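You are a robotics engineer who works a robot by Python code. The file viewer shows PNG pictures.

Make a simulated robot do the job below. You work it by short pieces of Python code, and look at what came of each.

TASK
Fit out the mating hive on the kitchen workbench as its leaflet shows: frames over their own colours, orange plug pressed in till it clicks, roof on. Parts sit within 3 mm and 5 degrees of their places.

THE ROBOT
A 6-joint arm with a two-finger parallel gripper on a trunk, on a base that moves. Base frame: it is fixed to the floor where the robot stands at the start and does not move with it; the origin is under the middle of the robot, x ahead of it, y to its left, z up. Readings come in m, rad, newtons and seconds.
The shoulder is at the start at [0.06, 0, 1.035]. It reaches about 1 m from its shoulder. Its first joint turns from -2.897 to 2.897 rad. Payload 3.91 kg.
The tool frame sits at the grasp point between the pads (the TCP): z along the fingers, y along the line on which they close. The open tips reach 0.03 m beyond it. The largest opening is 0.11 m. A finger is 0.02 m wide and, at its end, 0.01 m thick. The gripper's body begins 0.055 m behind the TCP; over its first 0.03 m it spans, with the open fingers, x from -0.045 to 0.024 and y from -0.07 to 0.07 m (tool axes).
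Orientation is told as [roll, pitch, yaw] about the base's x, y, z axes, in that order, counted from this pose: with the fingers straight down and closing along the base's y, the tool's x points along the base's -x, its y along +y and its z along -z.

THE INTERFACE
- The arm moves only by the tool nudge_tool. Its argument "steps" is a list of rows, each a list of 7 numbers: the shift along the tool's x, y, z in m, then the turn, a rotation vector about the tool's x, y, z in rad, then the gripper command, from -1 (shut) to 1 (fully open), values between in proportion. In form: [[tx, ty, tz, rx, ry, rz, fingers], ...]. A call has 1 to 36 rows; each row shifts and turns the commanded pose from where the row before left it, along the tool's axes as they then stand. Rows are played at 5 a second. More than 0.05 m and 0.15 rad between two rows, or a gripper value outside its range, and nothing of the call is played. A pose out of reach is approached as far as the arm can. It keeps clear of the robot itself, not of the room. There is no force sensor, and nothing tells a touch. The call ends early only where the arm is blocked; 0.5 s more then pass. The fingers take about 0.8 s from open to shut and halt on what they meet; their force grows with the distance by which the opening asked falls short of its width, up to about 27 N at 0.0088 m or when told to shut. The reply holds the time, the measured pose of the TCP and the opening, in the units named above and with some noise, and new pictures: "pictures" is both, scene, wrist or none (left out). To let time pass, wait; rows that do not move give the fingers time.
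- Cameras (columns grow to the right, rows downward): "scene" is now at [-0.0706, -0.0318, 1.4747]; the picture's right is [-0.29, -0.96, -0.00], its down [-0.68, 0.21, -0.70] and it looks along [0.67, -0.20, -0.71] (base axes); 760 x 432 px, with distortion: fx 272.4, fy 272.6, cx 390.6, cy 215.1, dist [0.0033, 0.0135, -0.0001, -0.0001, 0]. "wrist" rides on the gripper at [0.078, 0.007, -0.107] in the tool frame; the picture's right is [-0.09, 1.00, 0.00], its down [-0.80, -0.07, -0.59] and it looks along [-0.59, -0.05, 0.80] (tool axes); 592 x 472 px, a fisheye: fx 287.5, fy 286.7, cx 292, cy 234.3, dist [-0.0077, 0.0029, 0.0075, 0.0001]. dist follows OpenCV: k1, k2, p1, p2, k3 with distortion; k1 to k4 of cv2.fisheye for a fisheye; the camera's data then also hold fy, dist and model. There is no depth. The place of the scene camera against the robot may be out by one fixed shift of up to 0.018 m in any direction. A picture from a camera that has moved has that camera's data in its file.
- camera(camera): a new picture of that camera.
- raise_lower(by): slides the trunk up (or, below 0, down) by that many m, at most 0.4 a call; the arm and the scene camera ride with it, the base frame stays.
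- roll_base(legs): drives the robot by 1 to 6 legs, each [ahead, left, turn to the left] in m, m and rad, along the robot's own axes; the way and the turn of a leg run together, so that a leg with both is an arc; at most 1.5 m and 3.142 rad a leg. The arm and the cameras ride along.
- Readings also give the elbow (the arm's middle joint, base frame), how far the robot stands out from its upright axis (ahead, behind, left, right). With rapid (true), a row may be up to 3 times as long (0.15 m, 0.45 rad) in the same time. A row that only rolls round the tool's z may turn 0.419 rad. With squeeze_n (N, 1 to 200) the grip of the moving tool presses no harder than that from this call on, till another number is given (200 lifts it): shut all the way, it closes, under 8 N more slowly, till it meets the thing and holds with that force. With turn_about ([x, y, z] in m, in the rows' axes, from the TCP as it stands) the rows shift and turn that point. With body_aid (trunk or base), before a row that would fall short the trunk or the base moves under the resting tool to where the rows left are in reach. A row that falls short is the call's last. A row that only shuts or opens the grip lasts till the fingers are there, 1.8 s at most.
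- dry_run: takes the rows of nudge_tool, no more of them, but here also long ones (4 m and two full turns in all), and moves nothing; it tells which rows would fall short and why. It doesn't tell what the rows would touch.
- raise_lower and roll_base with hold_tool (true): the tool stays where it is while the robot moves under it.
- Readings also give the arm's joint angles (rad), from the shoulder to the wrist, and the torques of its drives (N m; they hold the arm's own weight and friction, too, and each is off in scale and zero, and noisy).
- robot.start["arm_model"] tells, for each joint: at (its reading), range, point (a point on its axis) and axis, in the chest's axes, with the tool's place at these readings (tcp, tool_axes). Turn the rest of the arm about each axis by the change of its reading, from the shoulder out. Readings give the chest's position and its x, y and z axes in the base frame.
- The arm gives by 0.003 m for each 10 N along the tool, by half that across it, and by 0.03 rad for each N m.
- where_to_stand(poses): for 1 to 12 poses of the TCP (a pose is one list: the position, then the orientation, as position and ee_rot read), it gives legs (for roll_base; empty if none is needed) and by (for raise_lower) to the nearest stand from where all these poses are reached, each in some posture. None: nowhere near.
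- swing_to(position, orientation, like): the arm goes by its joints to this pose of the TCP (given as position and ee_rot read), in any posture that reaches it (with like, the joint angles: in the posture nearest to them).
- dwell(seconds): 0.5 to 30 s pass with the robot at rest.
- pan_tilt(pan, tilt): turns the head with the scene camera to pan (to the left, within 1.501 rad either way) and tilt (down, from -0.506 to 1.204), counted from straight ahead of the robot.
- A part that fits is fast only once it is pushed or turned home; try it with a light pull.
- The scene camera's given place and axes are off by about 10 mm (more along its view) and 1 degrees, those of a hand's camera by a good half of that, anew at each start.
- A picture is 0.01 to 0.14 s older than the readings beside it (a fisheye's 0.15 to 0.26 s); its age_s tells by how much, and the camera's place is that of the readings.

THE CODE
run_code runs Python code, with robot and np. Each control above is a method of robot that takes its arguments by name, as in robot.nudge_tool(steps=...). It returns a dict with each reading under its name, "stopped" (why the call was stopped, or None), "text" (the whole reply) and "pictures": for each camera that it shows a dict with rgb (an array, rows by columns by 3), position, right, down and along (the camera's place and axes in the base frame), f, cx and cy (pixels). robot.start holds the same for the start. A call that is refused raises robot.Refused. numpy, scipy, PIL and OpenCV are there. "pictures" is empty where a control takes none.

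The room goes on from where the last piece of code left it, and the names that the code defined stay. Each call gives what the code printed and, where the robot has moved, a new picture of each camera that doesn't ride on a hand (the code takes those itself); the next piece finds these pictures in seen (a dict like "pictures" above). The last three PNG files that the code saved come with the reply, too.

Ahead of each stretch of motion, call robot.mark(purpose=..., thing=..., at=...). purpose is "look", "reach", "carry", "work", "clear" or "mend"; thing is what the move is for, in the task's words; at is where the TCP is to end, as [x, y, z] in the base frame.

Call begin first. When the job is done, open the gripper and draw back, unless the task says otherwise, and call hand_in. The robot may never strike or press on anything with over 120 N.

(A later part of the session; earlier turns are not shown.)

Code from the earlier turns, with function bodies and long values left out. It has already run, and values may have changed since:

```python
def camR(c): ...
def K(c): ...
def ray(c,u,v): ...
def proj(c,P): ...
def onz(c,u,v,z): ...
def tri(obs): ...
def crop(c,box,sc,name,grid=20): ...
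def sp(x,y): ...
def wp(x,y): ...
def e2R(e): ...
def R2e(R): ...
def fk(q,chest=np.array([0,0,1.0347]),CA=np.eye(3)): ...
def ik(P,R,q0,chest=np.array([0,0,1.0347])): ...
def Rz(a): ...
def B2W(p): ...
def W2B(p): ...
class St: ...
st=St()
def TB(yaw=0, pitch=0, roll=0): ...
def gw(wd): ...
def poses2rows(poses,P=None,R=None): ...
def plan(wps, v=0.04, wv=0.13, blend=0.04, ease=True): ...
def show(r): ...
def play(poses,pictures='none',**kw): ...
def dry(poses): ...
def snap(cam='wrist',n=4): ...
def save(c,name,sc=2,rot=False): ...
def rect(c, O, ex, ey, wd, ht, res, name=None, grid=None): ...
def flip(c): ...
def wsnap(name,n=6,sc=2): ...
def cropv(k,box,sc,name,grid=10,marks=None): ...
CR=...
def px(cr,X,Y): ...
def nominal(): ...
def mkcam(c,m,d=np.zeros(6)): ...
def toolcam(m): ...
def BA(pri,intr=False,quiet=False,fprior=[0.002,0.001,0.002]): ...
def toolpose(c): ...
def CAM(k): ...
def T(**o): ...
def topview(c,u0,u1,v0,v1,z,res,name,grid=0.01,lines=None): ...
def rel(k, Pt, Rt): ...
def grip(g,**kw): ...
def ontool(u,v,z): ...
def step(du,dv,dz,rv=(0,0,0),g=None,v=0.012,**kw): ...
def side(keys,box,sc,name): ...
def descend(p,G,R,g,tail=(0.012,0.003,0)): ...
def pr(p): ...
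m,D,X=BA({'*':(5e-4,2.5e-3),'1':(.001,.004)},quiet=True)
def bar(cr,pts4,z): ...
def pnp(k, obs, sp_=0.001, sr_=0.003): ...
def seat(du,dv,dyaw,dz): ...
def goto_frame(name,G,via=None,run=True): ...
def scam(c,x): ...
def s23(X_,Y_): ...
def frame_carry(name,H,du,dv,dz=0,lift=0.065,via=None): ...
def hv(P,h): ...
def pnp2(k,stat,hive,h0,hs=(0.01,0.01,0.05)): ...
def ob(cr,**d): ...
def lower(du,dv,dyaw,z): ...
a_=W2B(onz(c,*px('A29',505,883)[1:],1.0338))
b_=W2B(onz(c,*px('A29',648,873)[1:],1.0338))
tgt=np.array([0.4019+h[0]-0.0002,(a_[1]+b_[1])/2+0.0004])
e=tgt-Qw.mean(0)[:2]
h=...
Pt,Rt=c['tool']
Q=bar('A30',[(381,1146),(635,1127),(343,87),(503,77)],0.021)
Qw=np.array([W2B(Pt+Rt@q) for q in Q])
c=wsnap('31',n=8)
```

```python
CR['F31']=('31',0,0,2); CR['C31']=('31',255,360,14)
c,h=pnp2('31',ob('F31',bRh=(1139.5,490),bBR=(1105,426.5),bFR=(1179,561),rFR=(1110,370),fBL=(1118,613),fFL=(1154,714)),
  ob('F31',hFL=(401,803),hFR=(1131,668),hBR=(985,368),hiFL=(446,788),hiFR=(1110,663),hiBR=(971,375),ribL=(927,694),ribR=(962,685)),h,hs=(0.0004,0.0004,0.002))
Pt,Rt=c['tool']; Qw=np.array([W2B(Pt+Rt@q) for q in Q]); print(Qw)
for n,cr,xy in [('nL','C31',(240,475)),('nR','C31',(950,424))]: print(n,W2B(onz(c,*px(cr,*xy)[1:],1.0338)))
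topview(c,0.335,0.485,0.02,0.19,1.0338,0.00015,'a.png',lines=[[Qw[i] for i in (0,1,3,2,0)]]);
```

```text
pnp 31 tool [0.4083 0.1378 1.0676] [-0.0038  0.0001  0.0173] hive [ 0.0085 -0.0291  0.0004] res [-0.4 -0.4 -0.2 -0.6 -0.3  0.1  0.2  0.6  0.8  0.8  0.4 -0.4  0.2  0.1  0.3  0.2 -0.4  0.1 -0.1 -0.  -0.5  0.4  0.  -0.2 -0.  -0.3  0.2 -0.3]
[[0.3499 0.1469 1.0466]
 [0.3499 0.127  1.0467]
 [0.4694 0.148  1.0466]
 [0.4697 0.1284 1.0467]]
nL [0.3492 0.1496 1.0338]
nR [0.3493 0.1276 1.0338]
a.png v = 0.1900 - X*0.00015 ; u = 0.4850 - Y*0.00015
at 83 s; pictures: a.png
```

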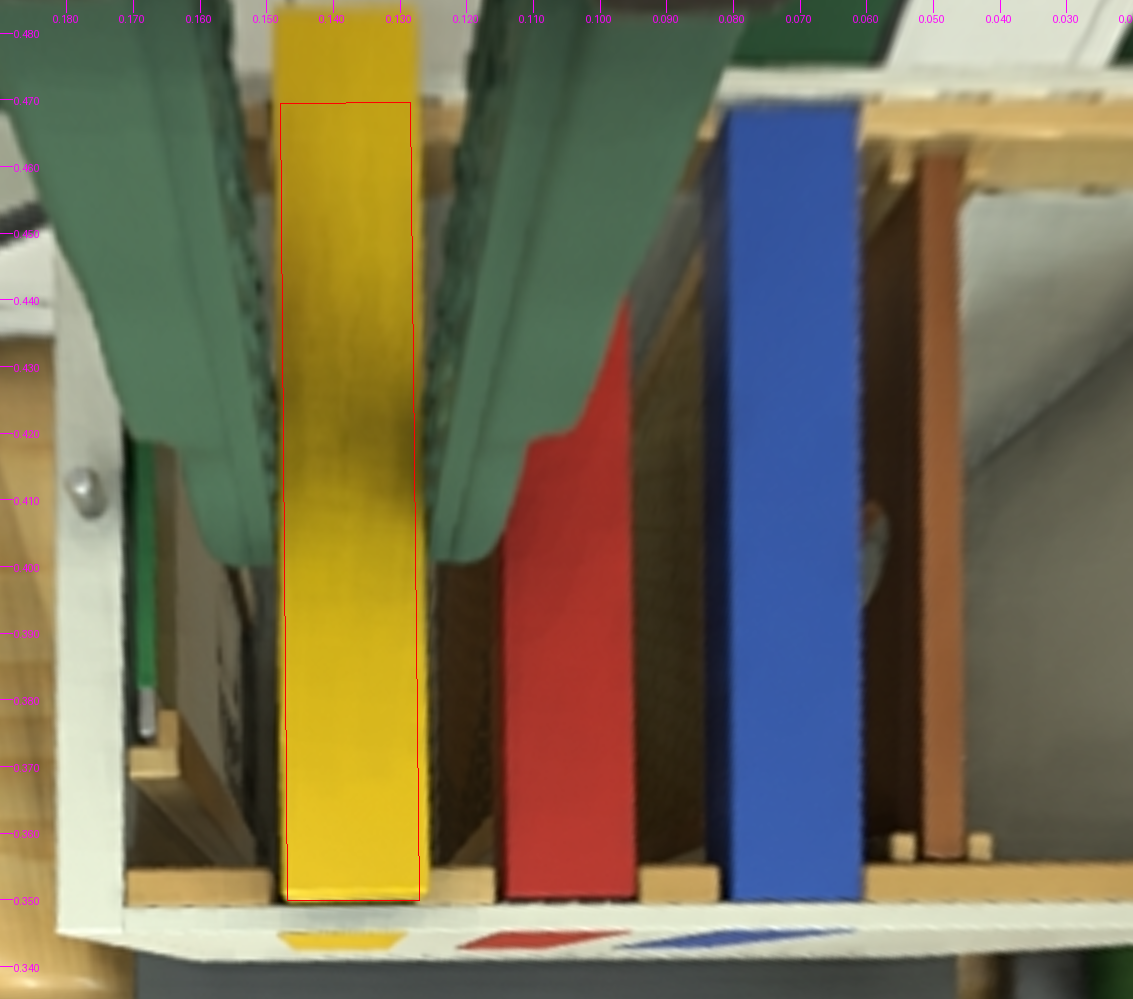

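```python
P=st.P+B2W([0.0001,0.0014,0]); R=Rz(-0.004)@st.R
play([(P+[0,0,-dz],R,-1) for dz in (0.0,0.002,0.006,0.0105,0.0127)])
c=wsnap('32',n=6); side(['31','32'],(255,160,345,420),6,'c.png');
```

```text
t 84.6 stop None B [0.4087 0.14   1.0535] eul [-0.005 -0.002  0.008] w 0.0198 errB mm [-0.2  0.5  1.2] rot err [-0.005 -0.002  0.002]
   q [-0.239, 0.267, 0.0, 1.763, -0.007, 1.114, 0.513] tau [-0.57, -8.96, 1.45, -7.79, -0.36, -0.66, -0.06] chest [-0.0002, -0.0012, 1.0348]
None px = 255 + X/6 - .5, 160 + Y/6 - .5
None px = 255 + X/6 - .5, 160 + Y/6 - .5
at 85 s; pictures: scene, w.png, c.png
```

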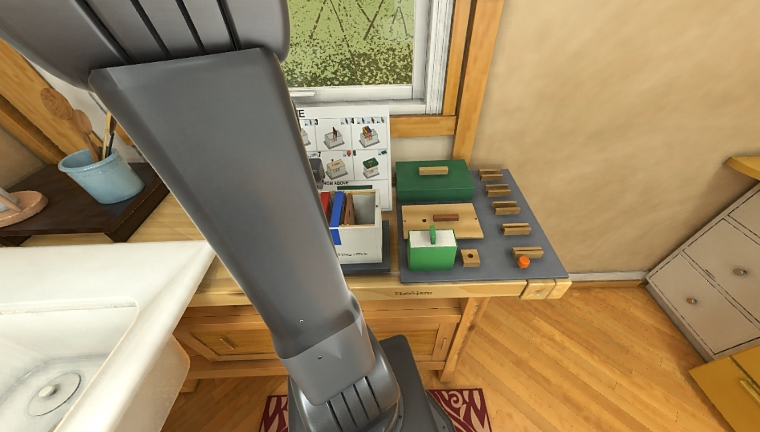

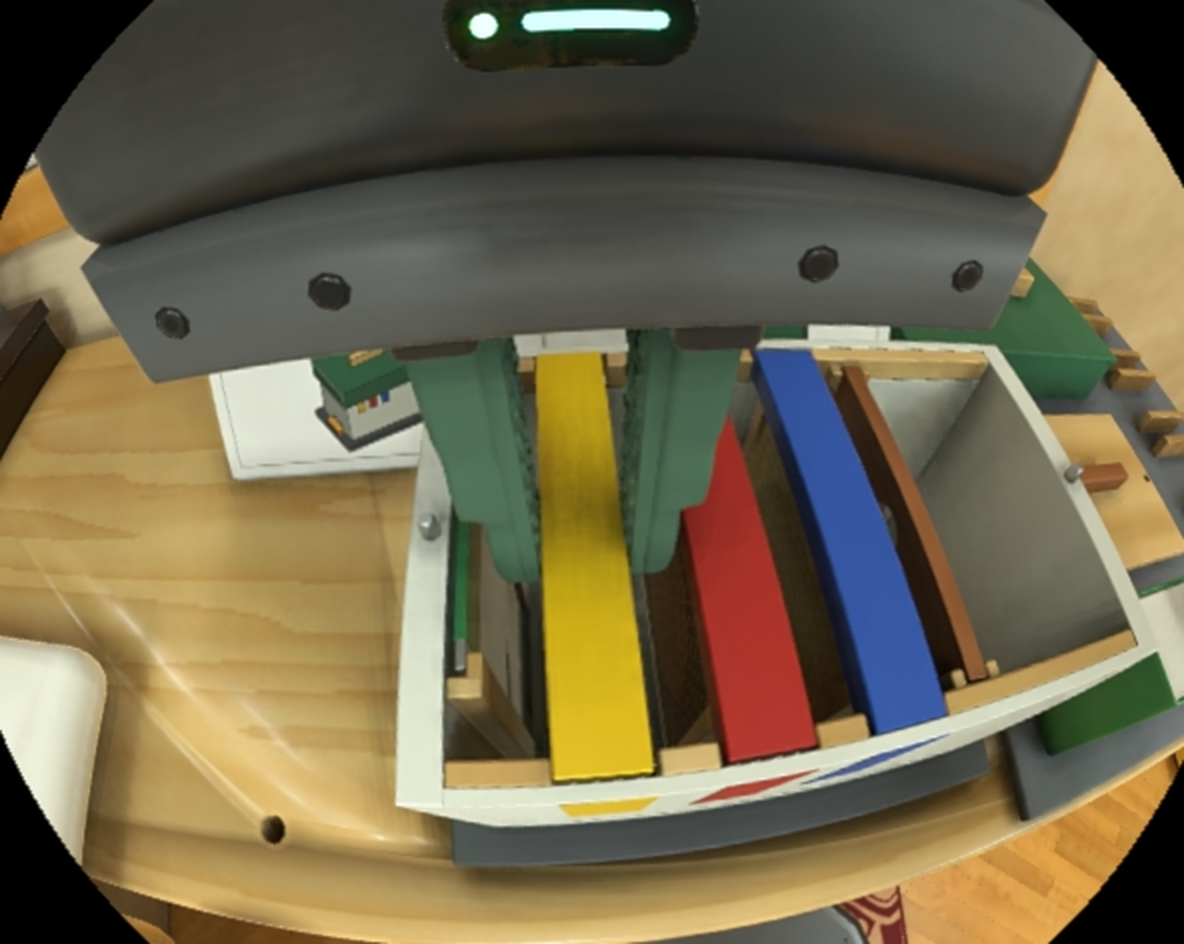

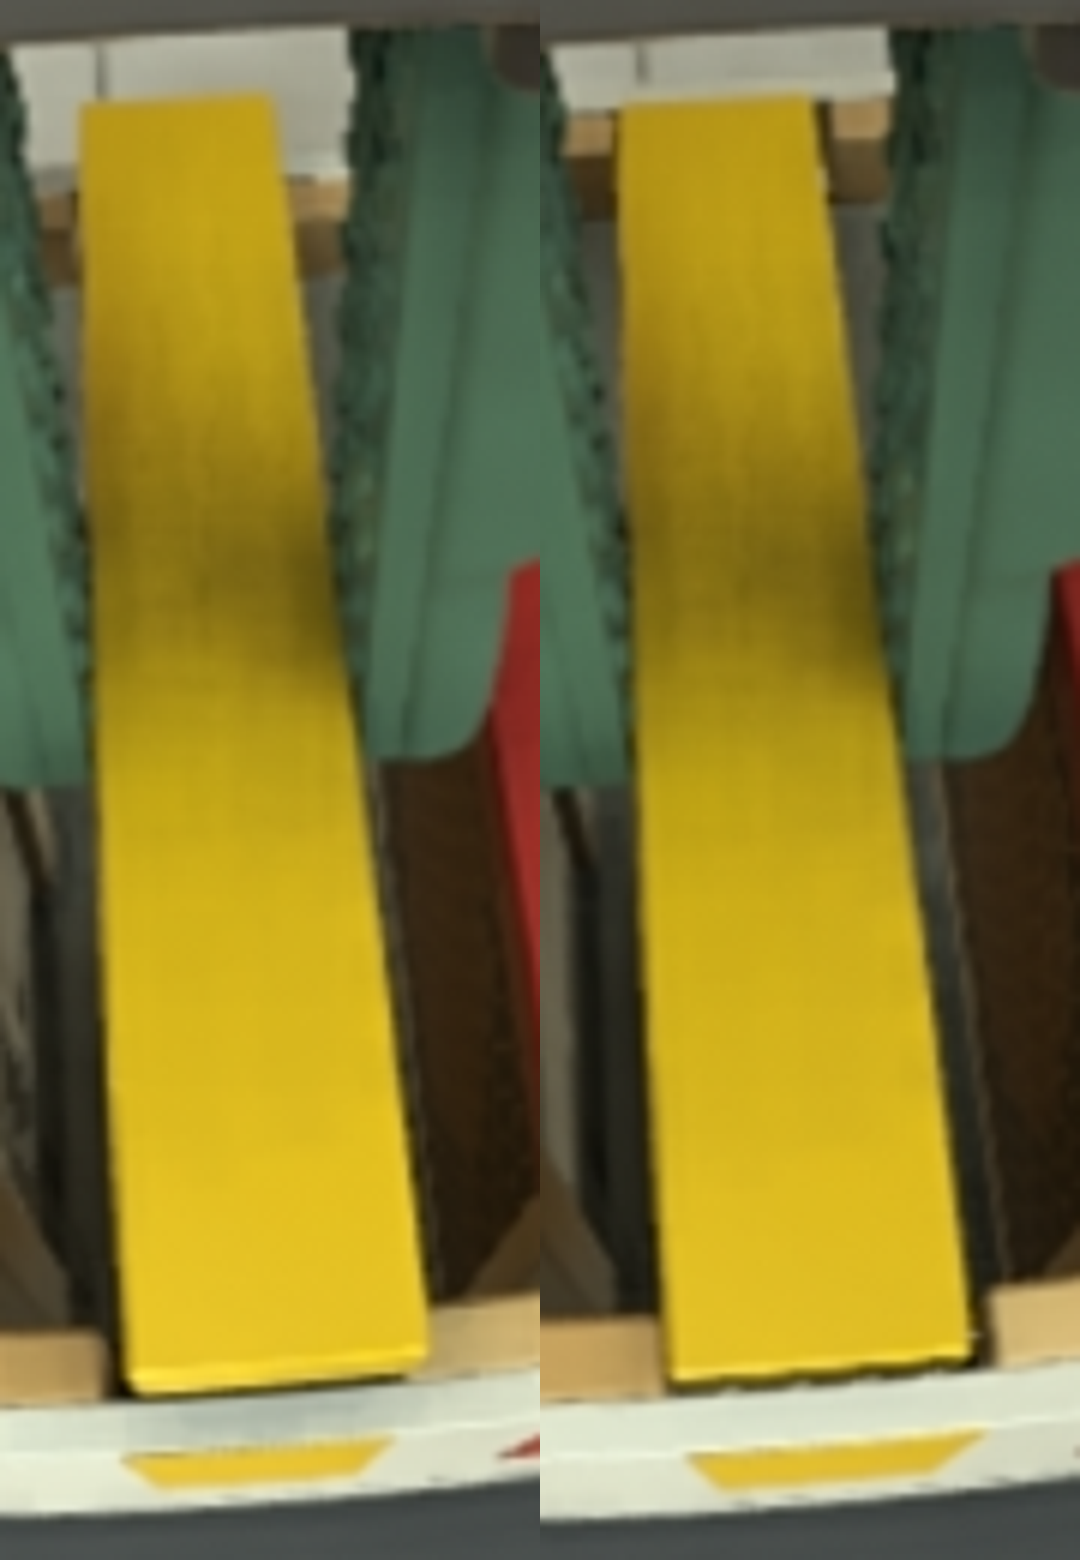

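```python
robot.mark(purpose='clear',thing='yellow frame',at=list(map(float,st.P+[0,0,0.045])))
grip(gw(0.0245))
P=st.P+B2W([0,-0.0005,0]); play([(P+[0,0,dz],st.R,st.g) for dz in (0.006,0.02,0.036,0.045)])
c=wsnap('33',n=6)
print('handle',T(A1=(385,1133),B3=(655,957),B8=(752,967)),T(A1=(437,1131),B3=(677,956),B8=(768,967)),T(A1=(443,1318),B3=(724,1103),B8=(817,1106)),T(A1=(388,1320),B3=(702,1112),B8=(800,1114)))
print('body',T(A1=(104,1126),B3=(410,1013)),T(A1=(668,1110),B3=(733,919),B8=(790,937)),T(A1=(695,1365),B3=(797,1118),B8=(862,1132)))
topview(CAM('1'),0.305,0.395,-0.215,-0.08,0.987,0.00012,'a.png'); topview(CAM('14'),0.305,0.395,-0.215,-0.08,0.987,0.00012,'b.png');
```

```text
t 85.5 stop None B [0.4076 0.1417 1.0516] eul [0.001 0.001 0.009] w 0.0245 errB mm [-1.3  2.2 -0.7] rot err [0.001 0.001 0.003]
   q [-0.236, 0.269, 0.0, 1.766, 0.0, 1.105, 0.508] tau [1.05, -11.3, 1.24, -7.68, -0.84, 0.01, -0.14] chest [0.0001, -0.0007, 1.0346]
t 86.8 stop None B [0.4089 0.1417 1.098 ] eul [0.001 0.001 0.009] w 0.0245 errB mm [-0.1  2.7  0.7] rot err [0.001 0.001 0.003]
   q [-0.236, 0.209, 0.0, 1.688, 0.0, 1.241, 0.508] tau [1.04, -9.78, 1.37, -8.68, -0.98, 0.15, -0.12] chest [0.0, -0.0008, 1.0347]
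handle (array([ 0.3683, -0.1414,  1.0138]), [[0.1, -0.5], [0.0, 0.1], [0.0, 0.4]]) (array([ 0.3679, -0.1506,  1.0115]), [[-0.1, 0.4], [0.0, -0.4], [-0.0, -0.1]]) (array([ 0.334 , -0.1504,  1.0102]), [[0.1, -0.6], [-0.1, 0.0], [0.1, 0.5]]) (array([ 0.3339, -0.1411,  1.012 ]), [[0.2, -0.8], [-0.3, 0.1], [0.2, 0.5]])
body (array([ 0.377 , -0.0929,  0.9878]), [[-0.0, 0.0], [-0.0, -0.0]]) (array([ 0.3769, -0.2001,  0.9863]), [[0.0, 0.3], [-0.3, -0.1], [0.2, -0.2]]) (array([ 0.3245, -0.1999,  0.9846]), [[0.0, 0.1], [-0.0, 0.1], [0.0, -0.1]])
a.png v = -0.0800 - X*0.00012 ; u = 0.3950 - Y*0.00012
b.png v = -0.0800 - X*0.00012 ; u = 0.3950 - Y*0.00012
at 87 s; pictures: scene, w.png, a.png, b.png
```

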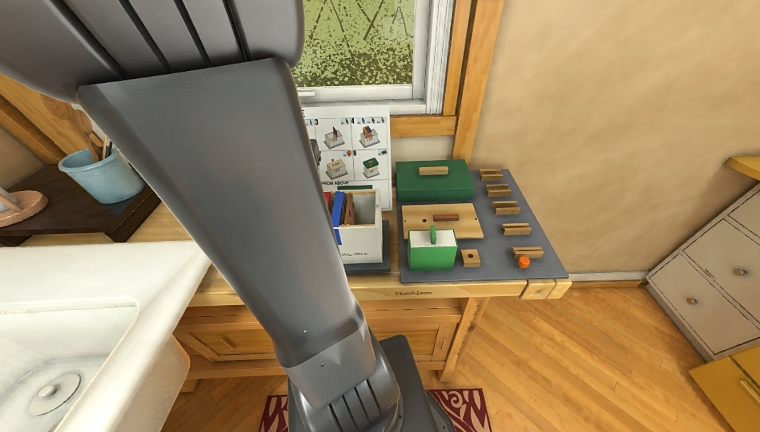

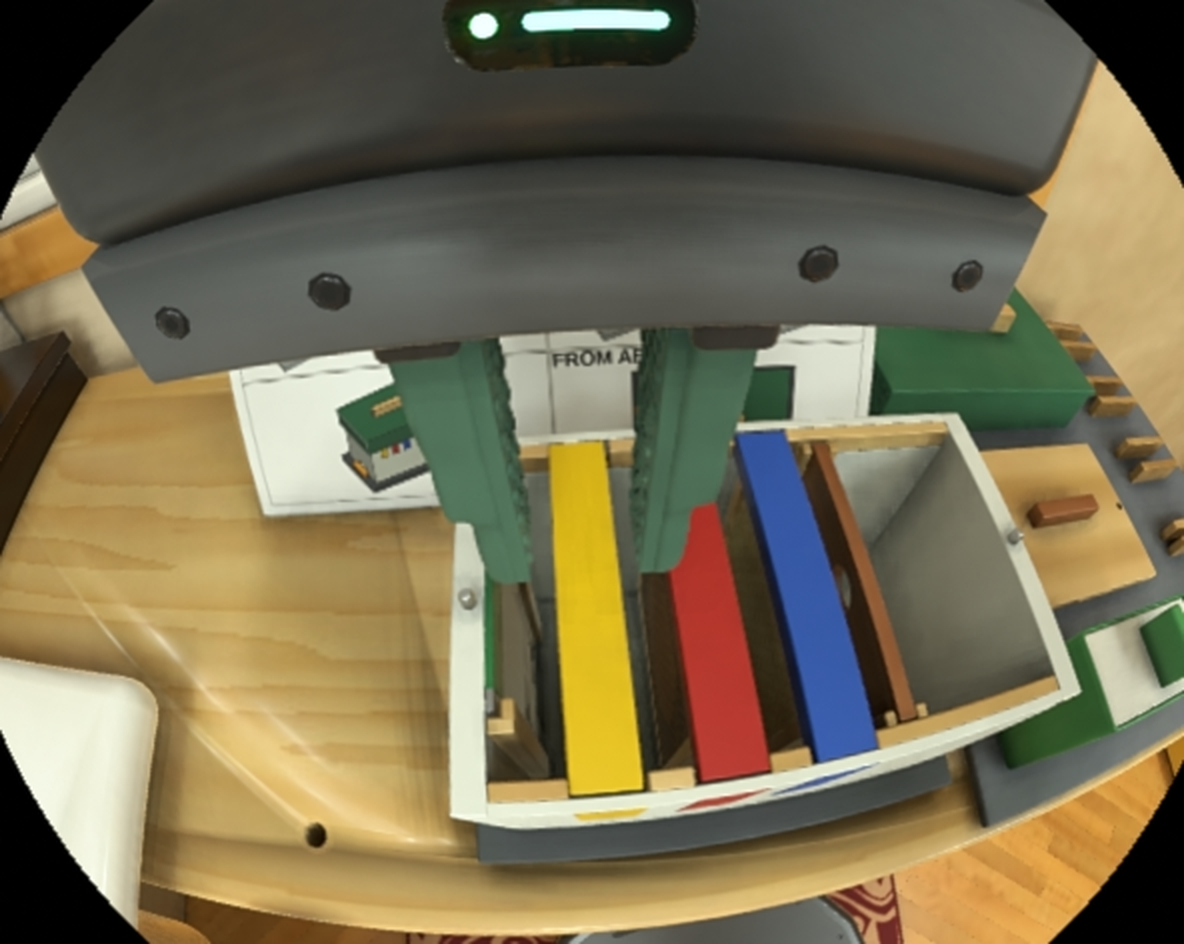

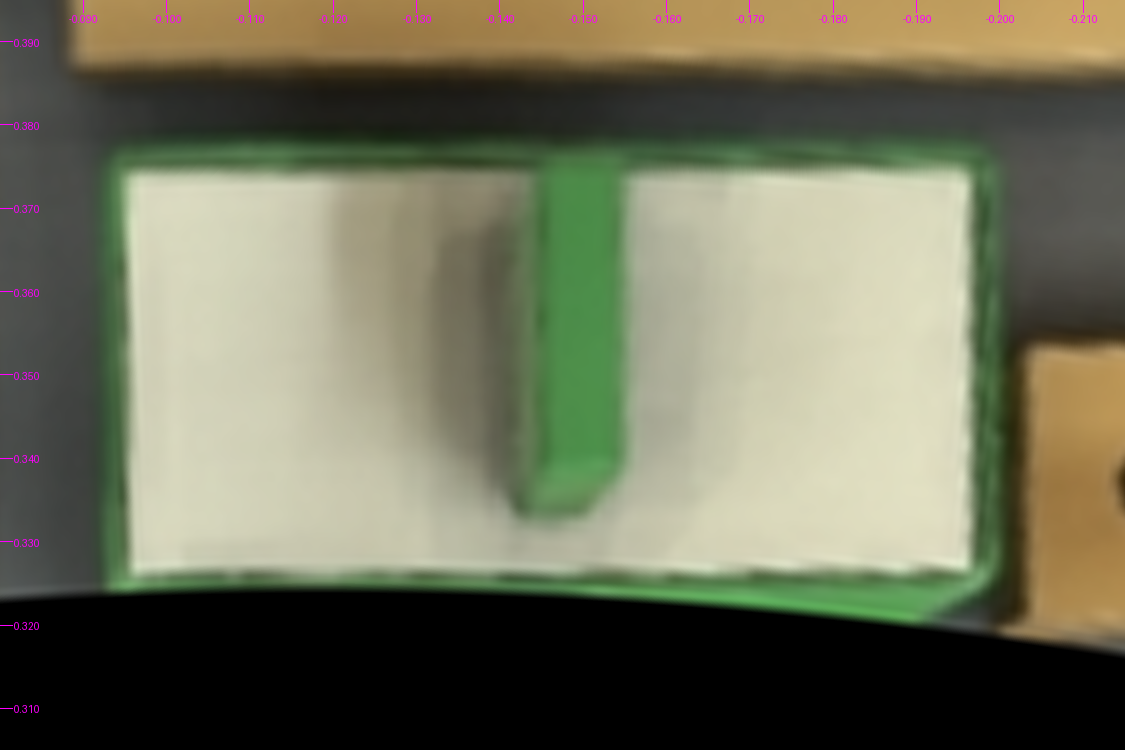

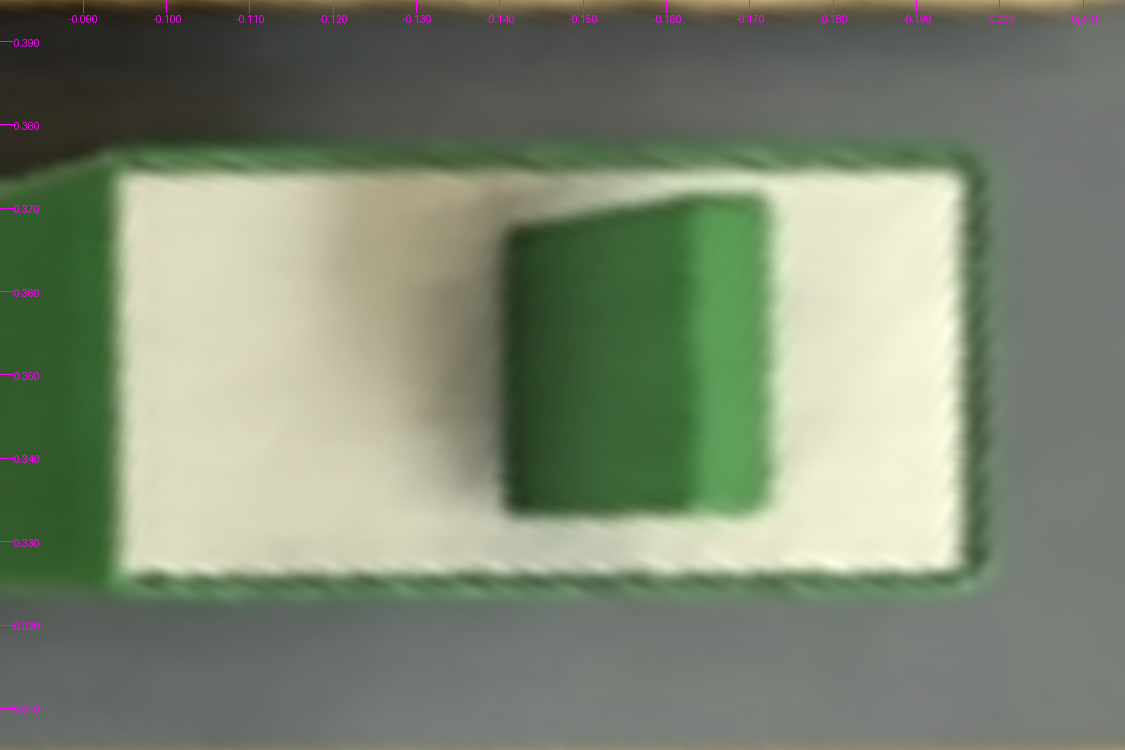

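```python
R=TB(0.003); G=np.array([0.3507,-0.1475,1.022]); b=W2B(st.P)
p=plan([(B2W(b+[-0.008,-0.04,0.008]),R,st.g),(B2W([0.353,-0.135,1.098]),R,st.g),(B2W([G[0],G[1],1.065]),R,st.g),(B2W(G),R,st.g)],blend=0.03)
p=[(a,b_,(st.g if i<1 else gw(0.034))) for i,(a,b_,g_) in enumerate(descend(p,G,R,gw(0.034)))]
pr(p)
robot.mark(purpose='reach',thing='feeder',at=list(map(float,B2W(G))))
play(p); c=wsnap('34'); cropv('34',(140,180,440,400),5,'a.png');
```

```text
[[ 0.4053  0.121   1.1009  0.0047  0.0245]
 [ 0.398   0.0848  1.1048  0.003   0.034 ]
 [ 0.3905  0.0482  1.1037  0.003   0.034 ]
 [ 0.383   0.0116  1.1026  0.003   0.034 ]
 [ 0.3755 -0.025   1.1014  0.003   0.034 ]
 [ 0.368  -0.0616  1.1003  0.003   0.034 ]
 [ 0.3605 -0.0983  1.0991  0.003   0.034 ]
 [ 0.3536 -0.1321  1.0941  0.003   0.034 ]
 [ 0.3509 -0.1463  1.0629  0.003   0.034 ]
 [ 0.3507 -0.1475  1.034   0.003   0.034 ]
 [ 0.3507 -0.1475  1.025   0.003   0.034 ]
 [ 0.3507 -0.1475  1.022   0.003   0.034 ]]
t 90.3 stop None B [ 0.3498 -0.1459  1.0234] eul [0.001 0.001 0.009] w 0.0334 errB mm [-0.9  1.6  1.4] rot err [0.001 0.001 0.006]
   q [0.59, 0.234, 0.0, 1.906, 0.002, 1.0, -0.319] tau [0.48, -9.17, 1.24, -7.19, -0.89, -0.01, -0.04] chest [0.0001, -0.0001, 1.0347]
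a.png px = 140 + X/5 - .5, 180 + Y/5 - .5
at 90 s; pictures: scene, w.png, a.png
```

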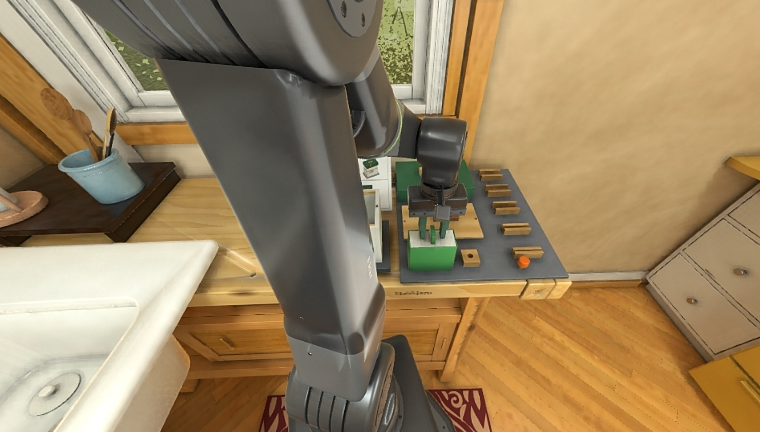

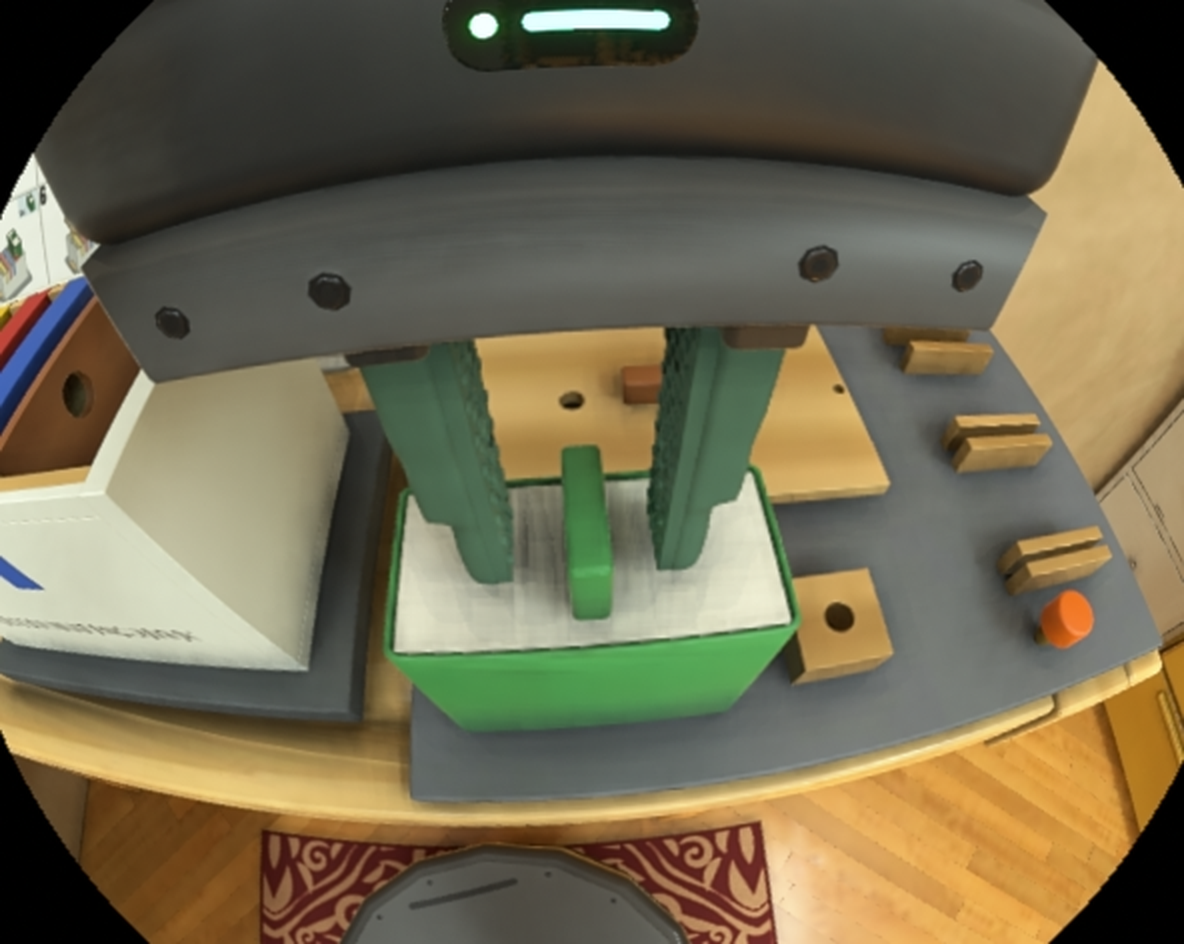

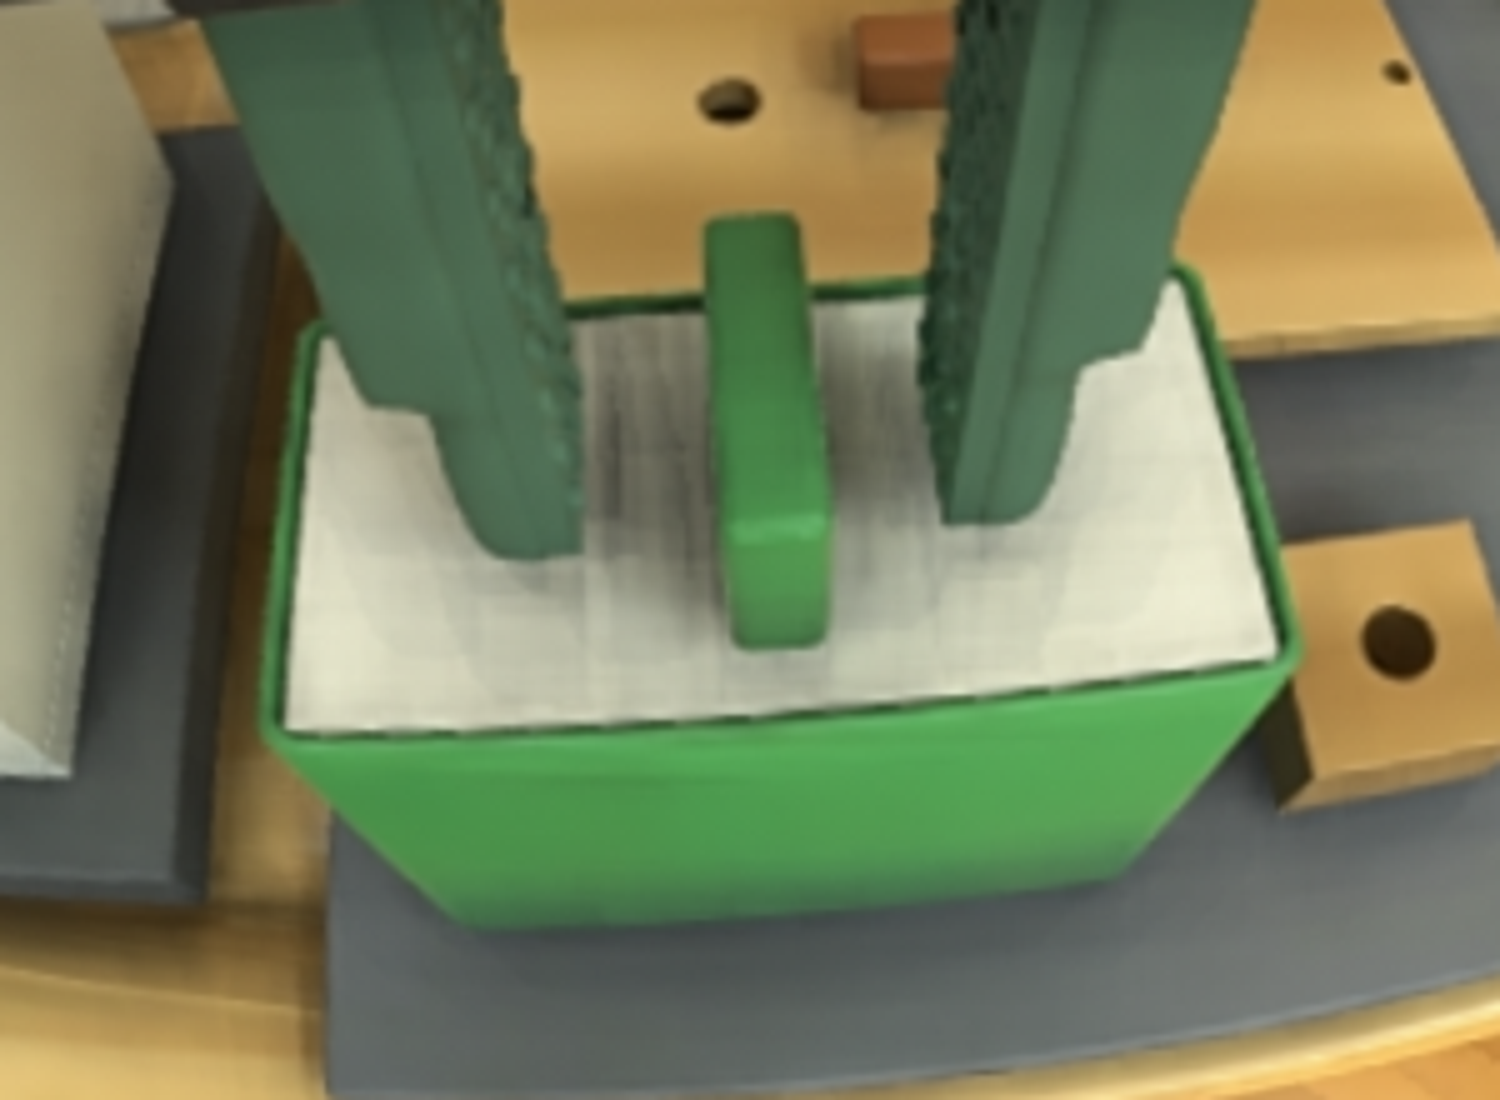

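```python
CR['A34']=('34',140,180,5); CR['F34']=('34',0,0,2)
c=pnp('34',ob('A34',fFL=(286,731),fFR=(1279,657),fBR=(1177,277),fBL=(321,339),bMh=(729,101),bRh=(1397,72),blk=(1399,642))+ob('F34',bFR=(889,484)))
Pt,Rt=c['tool']
Qf=bar('A34',[(286,731),(1279,657),(321,339),(1177,277)],Pt[2]-0.9865)
ctr=Qf.mean(0); assert np.abs(ctr[:2]).max()<0.004
P=st.P+Rt@np.r_[ctr[:2],0]
play([(P,st.R,gw(0.022)),(P,st.R,-1.0)]); assert 0.005<st.last['gripper_width']<0.013
R=TB(-np.pi/2+0.008); H=[0.4108,0.0085,1.168]; b=W2B(st.P)
robot.mark(purpose='carry',thing='feeder',at=list(map(float,B2W([H[0],H[1],1.042]))))
p=plan([(B2W(b+[0,0,0.04]),st.R,-1),(B2W([0.372,-0.125,1.188]),TB(-0.75),-1),(B2W([0.408,-0.005,1.19]),R,-1),(B2W(H),R,-1)],blend=0.03); pr(p)
play(p); c=wsnap('35',n=8); cropv('35',(150,200,450,472),5,'a.png');
```

```text
pnp 34 tool [ 0.3504 -0.1449  1.0243] [0.002  0.0007 0.0048] res [ 0.1 -0.  -0.4 -0.6  1.5  1.6 -0.8 -0.2 -0.   0.2 -0.1 -0.4 -0.1 -0.3  0.6  0.7]
[[ 0.0239  0.0492  0.0378]
 [ 0.0245 -0.0513  0.0378]
 [-0.024   0.0493  0.0378]
 [-0.0242 -0.0516  0.0378]]
centre [ 0.0001 -0.0011  0.0378] len [0.0483 0.0001 0.    ] wid [-0.0003  0.1007  0.    ]
t 90.9 stop None B [ 0.3498 -0.1458  1.0225] eul [ 0.003 -0.003 -0.001] w 0.0098 errB mm [-0.8  2.8  0.5] rot err [ 0.003 -0.003 -0.004]
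   q [0.592, 0.234, 0.0, 1.908, 0.002, 0.998, -0.314] tau [0.81, -9.49, 1.19, -7.29, -0.87, 0.14, -0.1] chest [0.0001, -0.0001, 1.0347]
[[ 0.3506 -0.1486  1.0408  0.003   0.    ]
 [ 0.3522 -0.1469  1.0708 -0.0499  0.    ]
 [ 0.3556 -0.1431  1.0913 -0.1718  0.    ]
 [ 0.3591 -0.1393  1.1117 -0.2938  0.    ]
 [ 0.3625 -0.1355  1.1321 -0.4157  0.    ]
 [ 0.366  -0.1317  1.1525 -0.5376  0.    ]
 [ 0.3694 -0.1278  1.1728 -0.6595  0.    ]
 [ 0.3736 -0.1191  1.1862 -0.7815  0.    ]
 [ 0.3788 -0.1024  1.1884 -0.9034  0.    ]
 [ 0.3842 -0.0844  1.1887 -1.0253  0.    ]
 [ 0.3896 -0.0663  1.189  -1.1473  0.    ]
 [ 0.395  -0.0483  1.1893 -1.2692  0.    ]
 [ 0.4004 -0.0303  1.1896 -1.3911  0.    ]
 [ 0.4058 -0.0123  1.1899 -1.5131  0.    ]
 [ 0.4094  0.0017  1.1791 -1.5628  0.    ]
 [ 0.4108  0.0085  1.168  -1.5628  0.    ]]
t 94.6 stop None B [0.4097 0.0117 1.1691] eul [ 0.002  0.002 -1.564] w 0.0097 errB mm [-1.1  3.2  1.1] rot err [ 0.002  -0.002  -0.0012]
   q [0.11, 0.101, 0.0, 1.592, 0.002, 1.445, 1.731] tau [0.82, -10.71, 1.32, -10.8, -1.24, 0.02, -0.1] chest [0.0005, 0.0002, 1.0347]
a.png px = 150 + X/5 - .5, 200 + Y/5 - .5
at 95 s; pictures: scene, w.png, a.png
```

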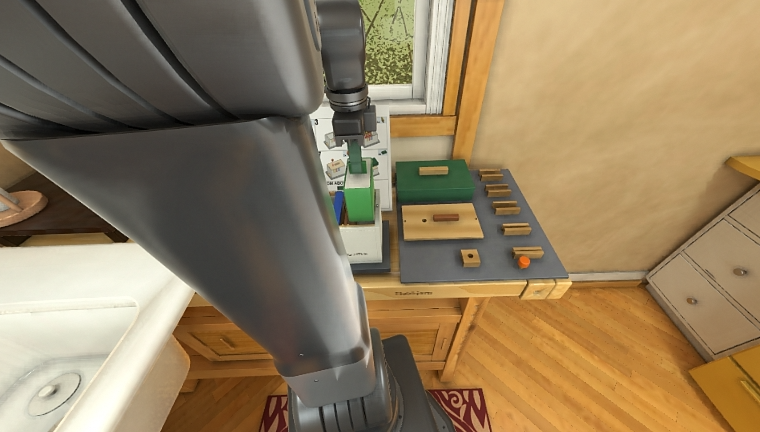

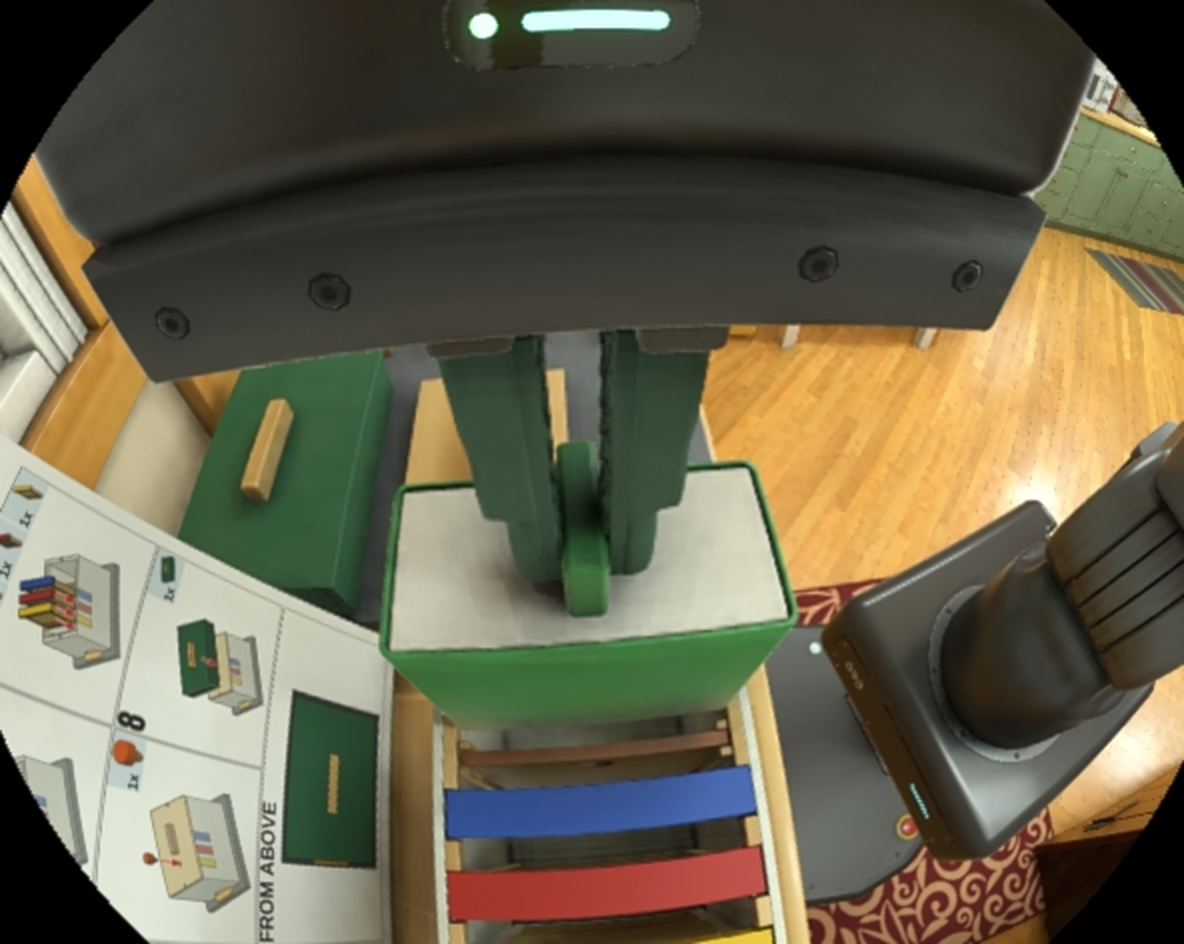

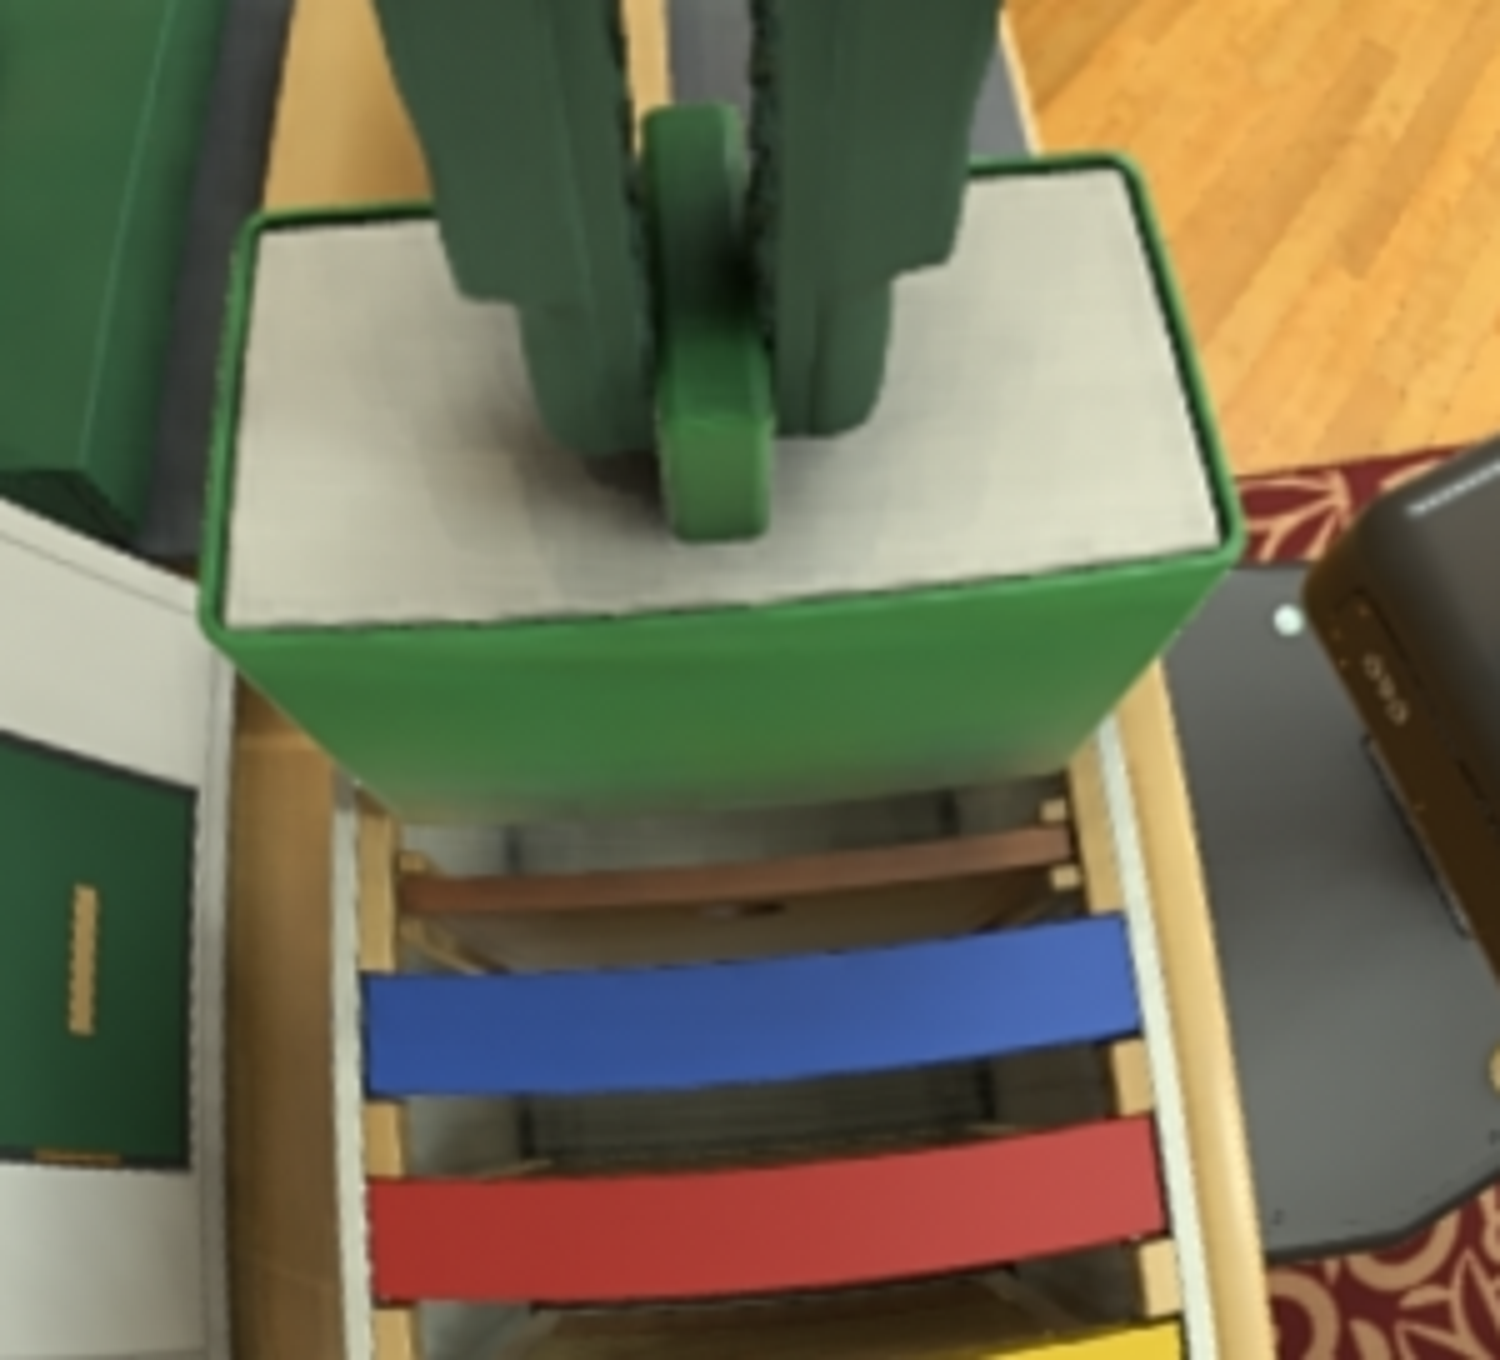

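```python
CR['A35']=('35',150,200,5); CR['F35']=('35',0,0,2)
for n,p_ in dict(nbFR=(0.3413,0.0895),nbFL=(0.3412,0.1114),nbBR=(0.4625,0.0899),nbBL=(0.4624,0.1118),nrFR=(0.3412,0.1235),nrFL=(0.3411,0.1454),nrBR=(0.4624,0.1239),nrBL=(0.4623,0.1458)).items(): X[n]=B2W([*p_,1.0338])
c,h2=pnp2('35',ob('F35',bBR=(422,381),bFR=(564,370)),ob('A35',ribR=(1054,809),ribL=(1065,877),nbFR=(1121,910),nbFL=(1144,1038),nbBR=(361,971),nbBL=(365,1102),nrFR=(1154,1110),nrFL=(1170,1238),nrBR=(367,1178),nrBL=(372,1308)),np.array([0.0089,-0.0289,0.0015]),hs=(0.0005,0.0005,0.002))
Pt,Rt=c['tool']
Qf=bar('A35',[(226,627),(1222,549),(257,234),(1120,167)],0.0372)
ctr=Qf.mean(0); ex=(Qf[0]+Qf[1]-Qf[2]-Qf[3]); ex/=np.linalg.norm(ex); ey=(Qf[0]-Qf[1]+Qf[2]-Qf[3]); ey/=np.linalg.norm(ey); print(ex,ey)
print('bottom edge',[ontool(*px('A35',*xy)[1:],0.1262) for xy in [(400,822),(740,812),(1068,768)]])
B_=[np.r_[ctr[:2],0.1262]+a*0.027*np.array([ey[1],-ey[0],0])+b_*0.0535*ey for a,b_ in [(1,1),(1,-1),(-1,-1),(-1,1),(1,1)]]
Bw=np.array([W2B(Pt+Rt@q) for q in B_]); print(Bw)
comp=[W2B(hv(B2W([u,v,1.034]),h2)) for u,v in [(0.3468,0.0686),(0.4566,0.0690),(0.4568,0.0118),(0.3470,0.0114),(0.3468,0.0686)]]; print(np.array(comp))
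topview(c,0.335,0.485,-0.03,0.14,1.0338,0.00015,'a.png',lines=[Bw,comp]);
```

```text
pnp 35 tool [0.4104 0.0117 1.1705] [ 0.0041  0.0015 -1.5617] hive [ 0.0091 -0.0293  0.0018] res [ 0.1 -0.2 -0.2  0.  -0.4  0.2 -0.8  0.2  0.5 -0.1  0.   0.1 -0.1 -0.1 -0.2  0.1  0.2  0.   0.7  0.2 -0.1 -0.5  0.3 -0.1]
[[ 0.0237  0.0501  0.0372]
 [ 0.0238 -0.0505  0.0372]
 [-0.0245  0.0509  0.0372]
 [-0.0253 -0.0508  0.0372]]
centre [-0.0006 -0.0001  0.0372] len [ 0.0486 -0.0002  0.    ] wid [0.0003 0.1012 0.    ]
[ 1.    -0.005  0.   ] [0.0035 1.     0.    ]
bottom edge [array([0.0254, 0.0518, 0.1262]), array([ 0.0265, -0.0008,  0.1262]), array([ 0.0255, -0.0524,  0.1262])]
[[ 0.464   0.039   1.0446]
 [ 0.357   0.0377  1.0441]
 [ 0.3577 -0.0163  1.044 ]
 [ 0.4646 -0.015   1.0445]
 [ 0.464   0.039   1.0446]]
[[ 0.356   0.0392  1.034 ]
 [ 0.4658  0.0398  1.034 ]
 [ 0.4661 -0.0174  1.034 ]
 [ 0.3563 -0.018   1.034 ]
 [ 0.356   0.0392  1.034 ]]
a.png v = 0.1400 - X*0.00015 ; u = 0.4850 - Y*0.00015
at 95 s; pictures: a.png
```

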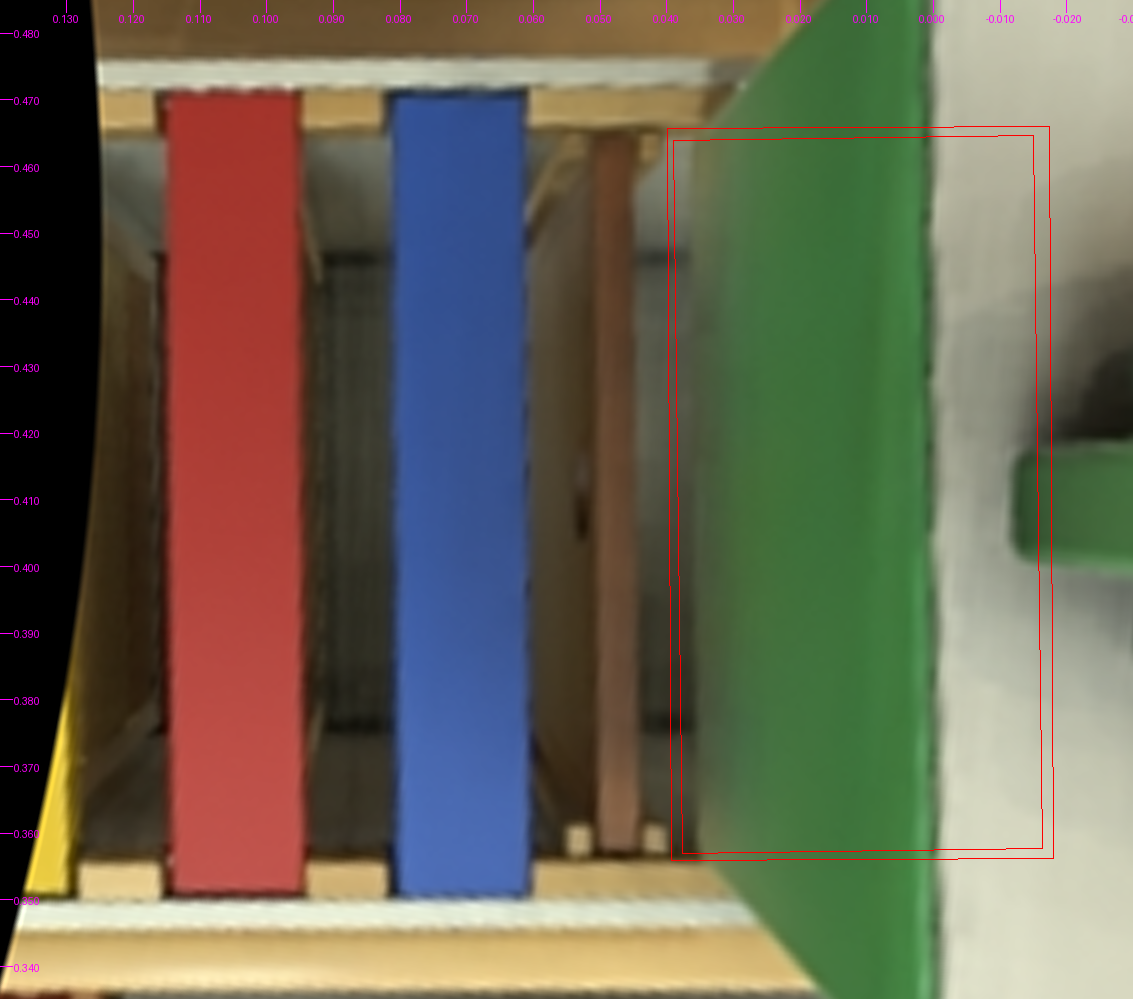

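```python
P=st.P.copy(); R=Rz(-0.004)@st.R
play([(P+[0,0,-dz],R,-1) for dz in (0.003,0.008,0.013,0.018,0.022)])
c=wsnap('36',n=6); cropv('36',(180,270,420,440),6,'a.png');
```

```text
t 95.9 stop None B [0.4103 0.0108 1.1466] eul [ 0.004  0.005 -1.569] w 0.0097 errB mm [-0.5  2.3  0.6] rot err [ 0.005  -0.004  -0.0022]
   q [0.112, 0.117, 0.0, 1.641, 0.002, 1.379, 1.737] tau [0.4, -10.02, 1.26, -11.14, -1.41, 0.1, -0.07] chest [0.0004, 0.0003, 1.0347]
a.png px = 180 + X/6 - .5, 270 + Y/6 - .5
at 96 s; pictures: scene, w.png, a.png
```

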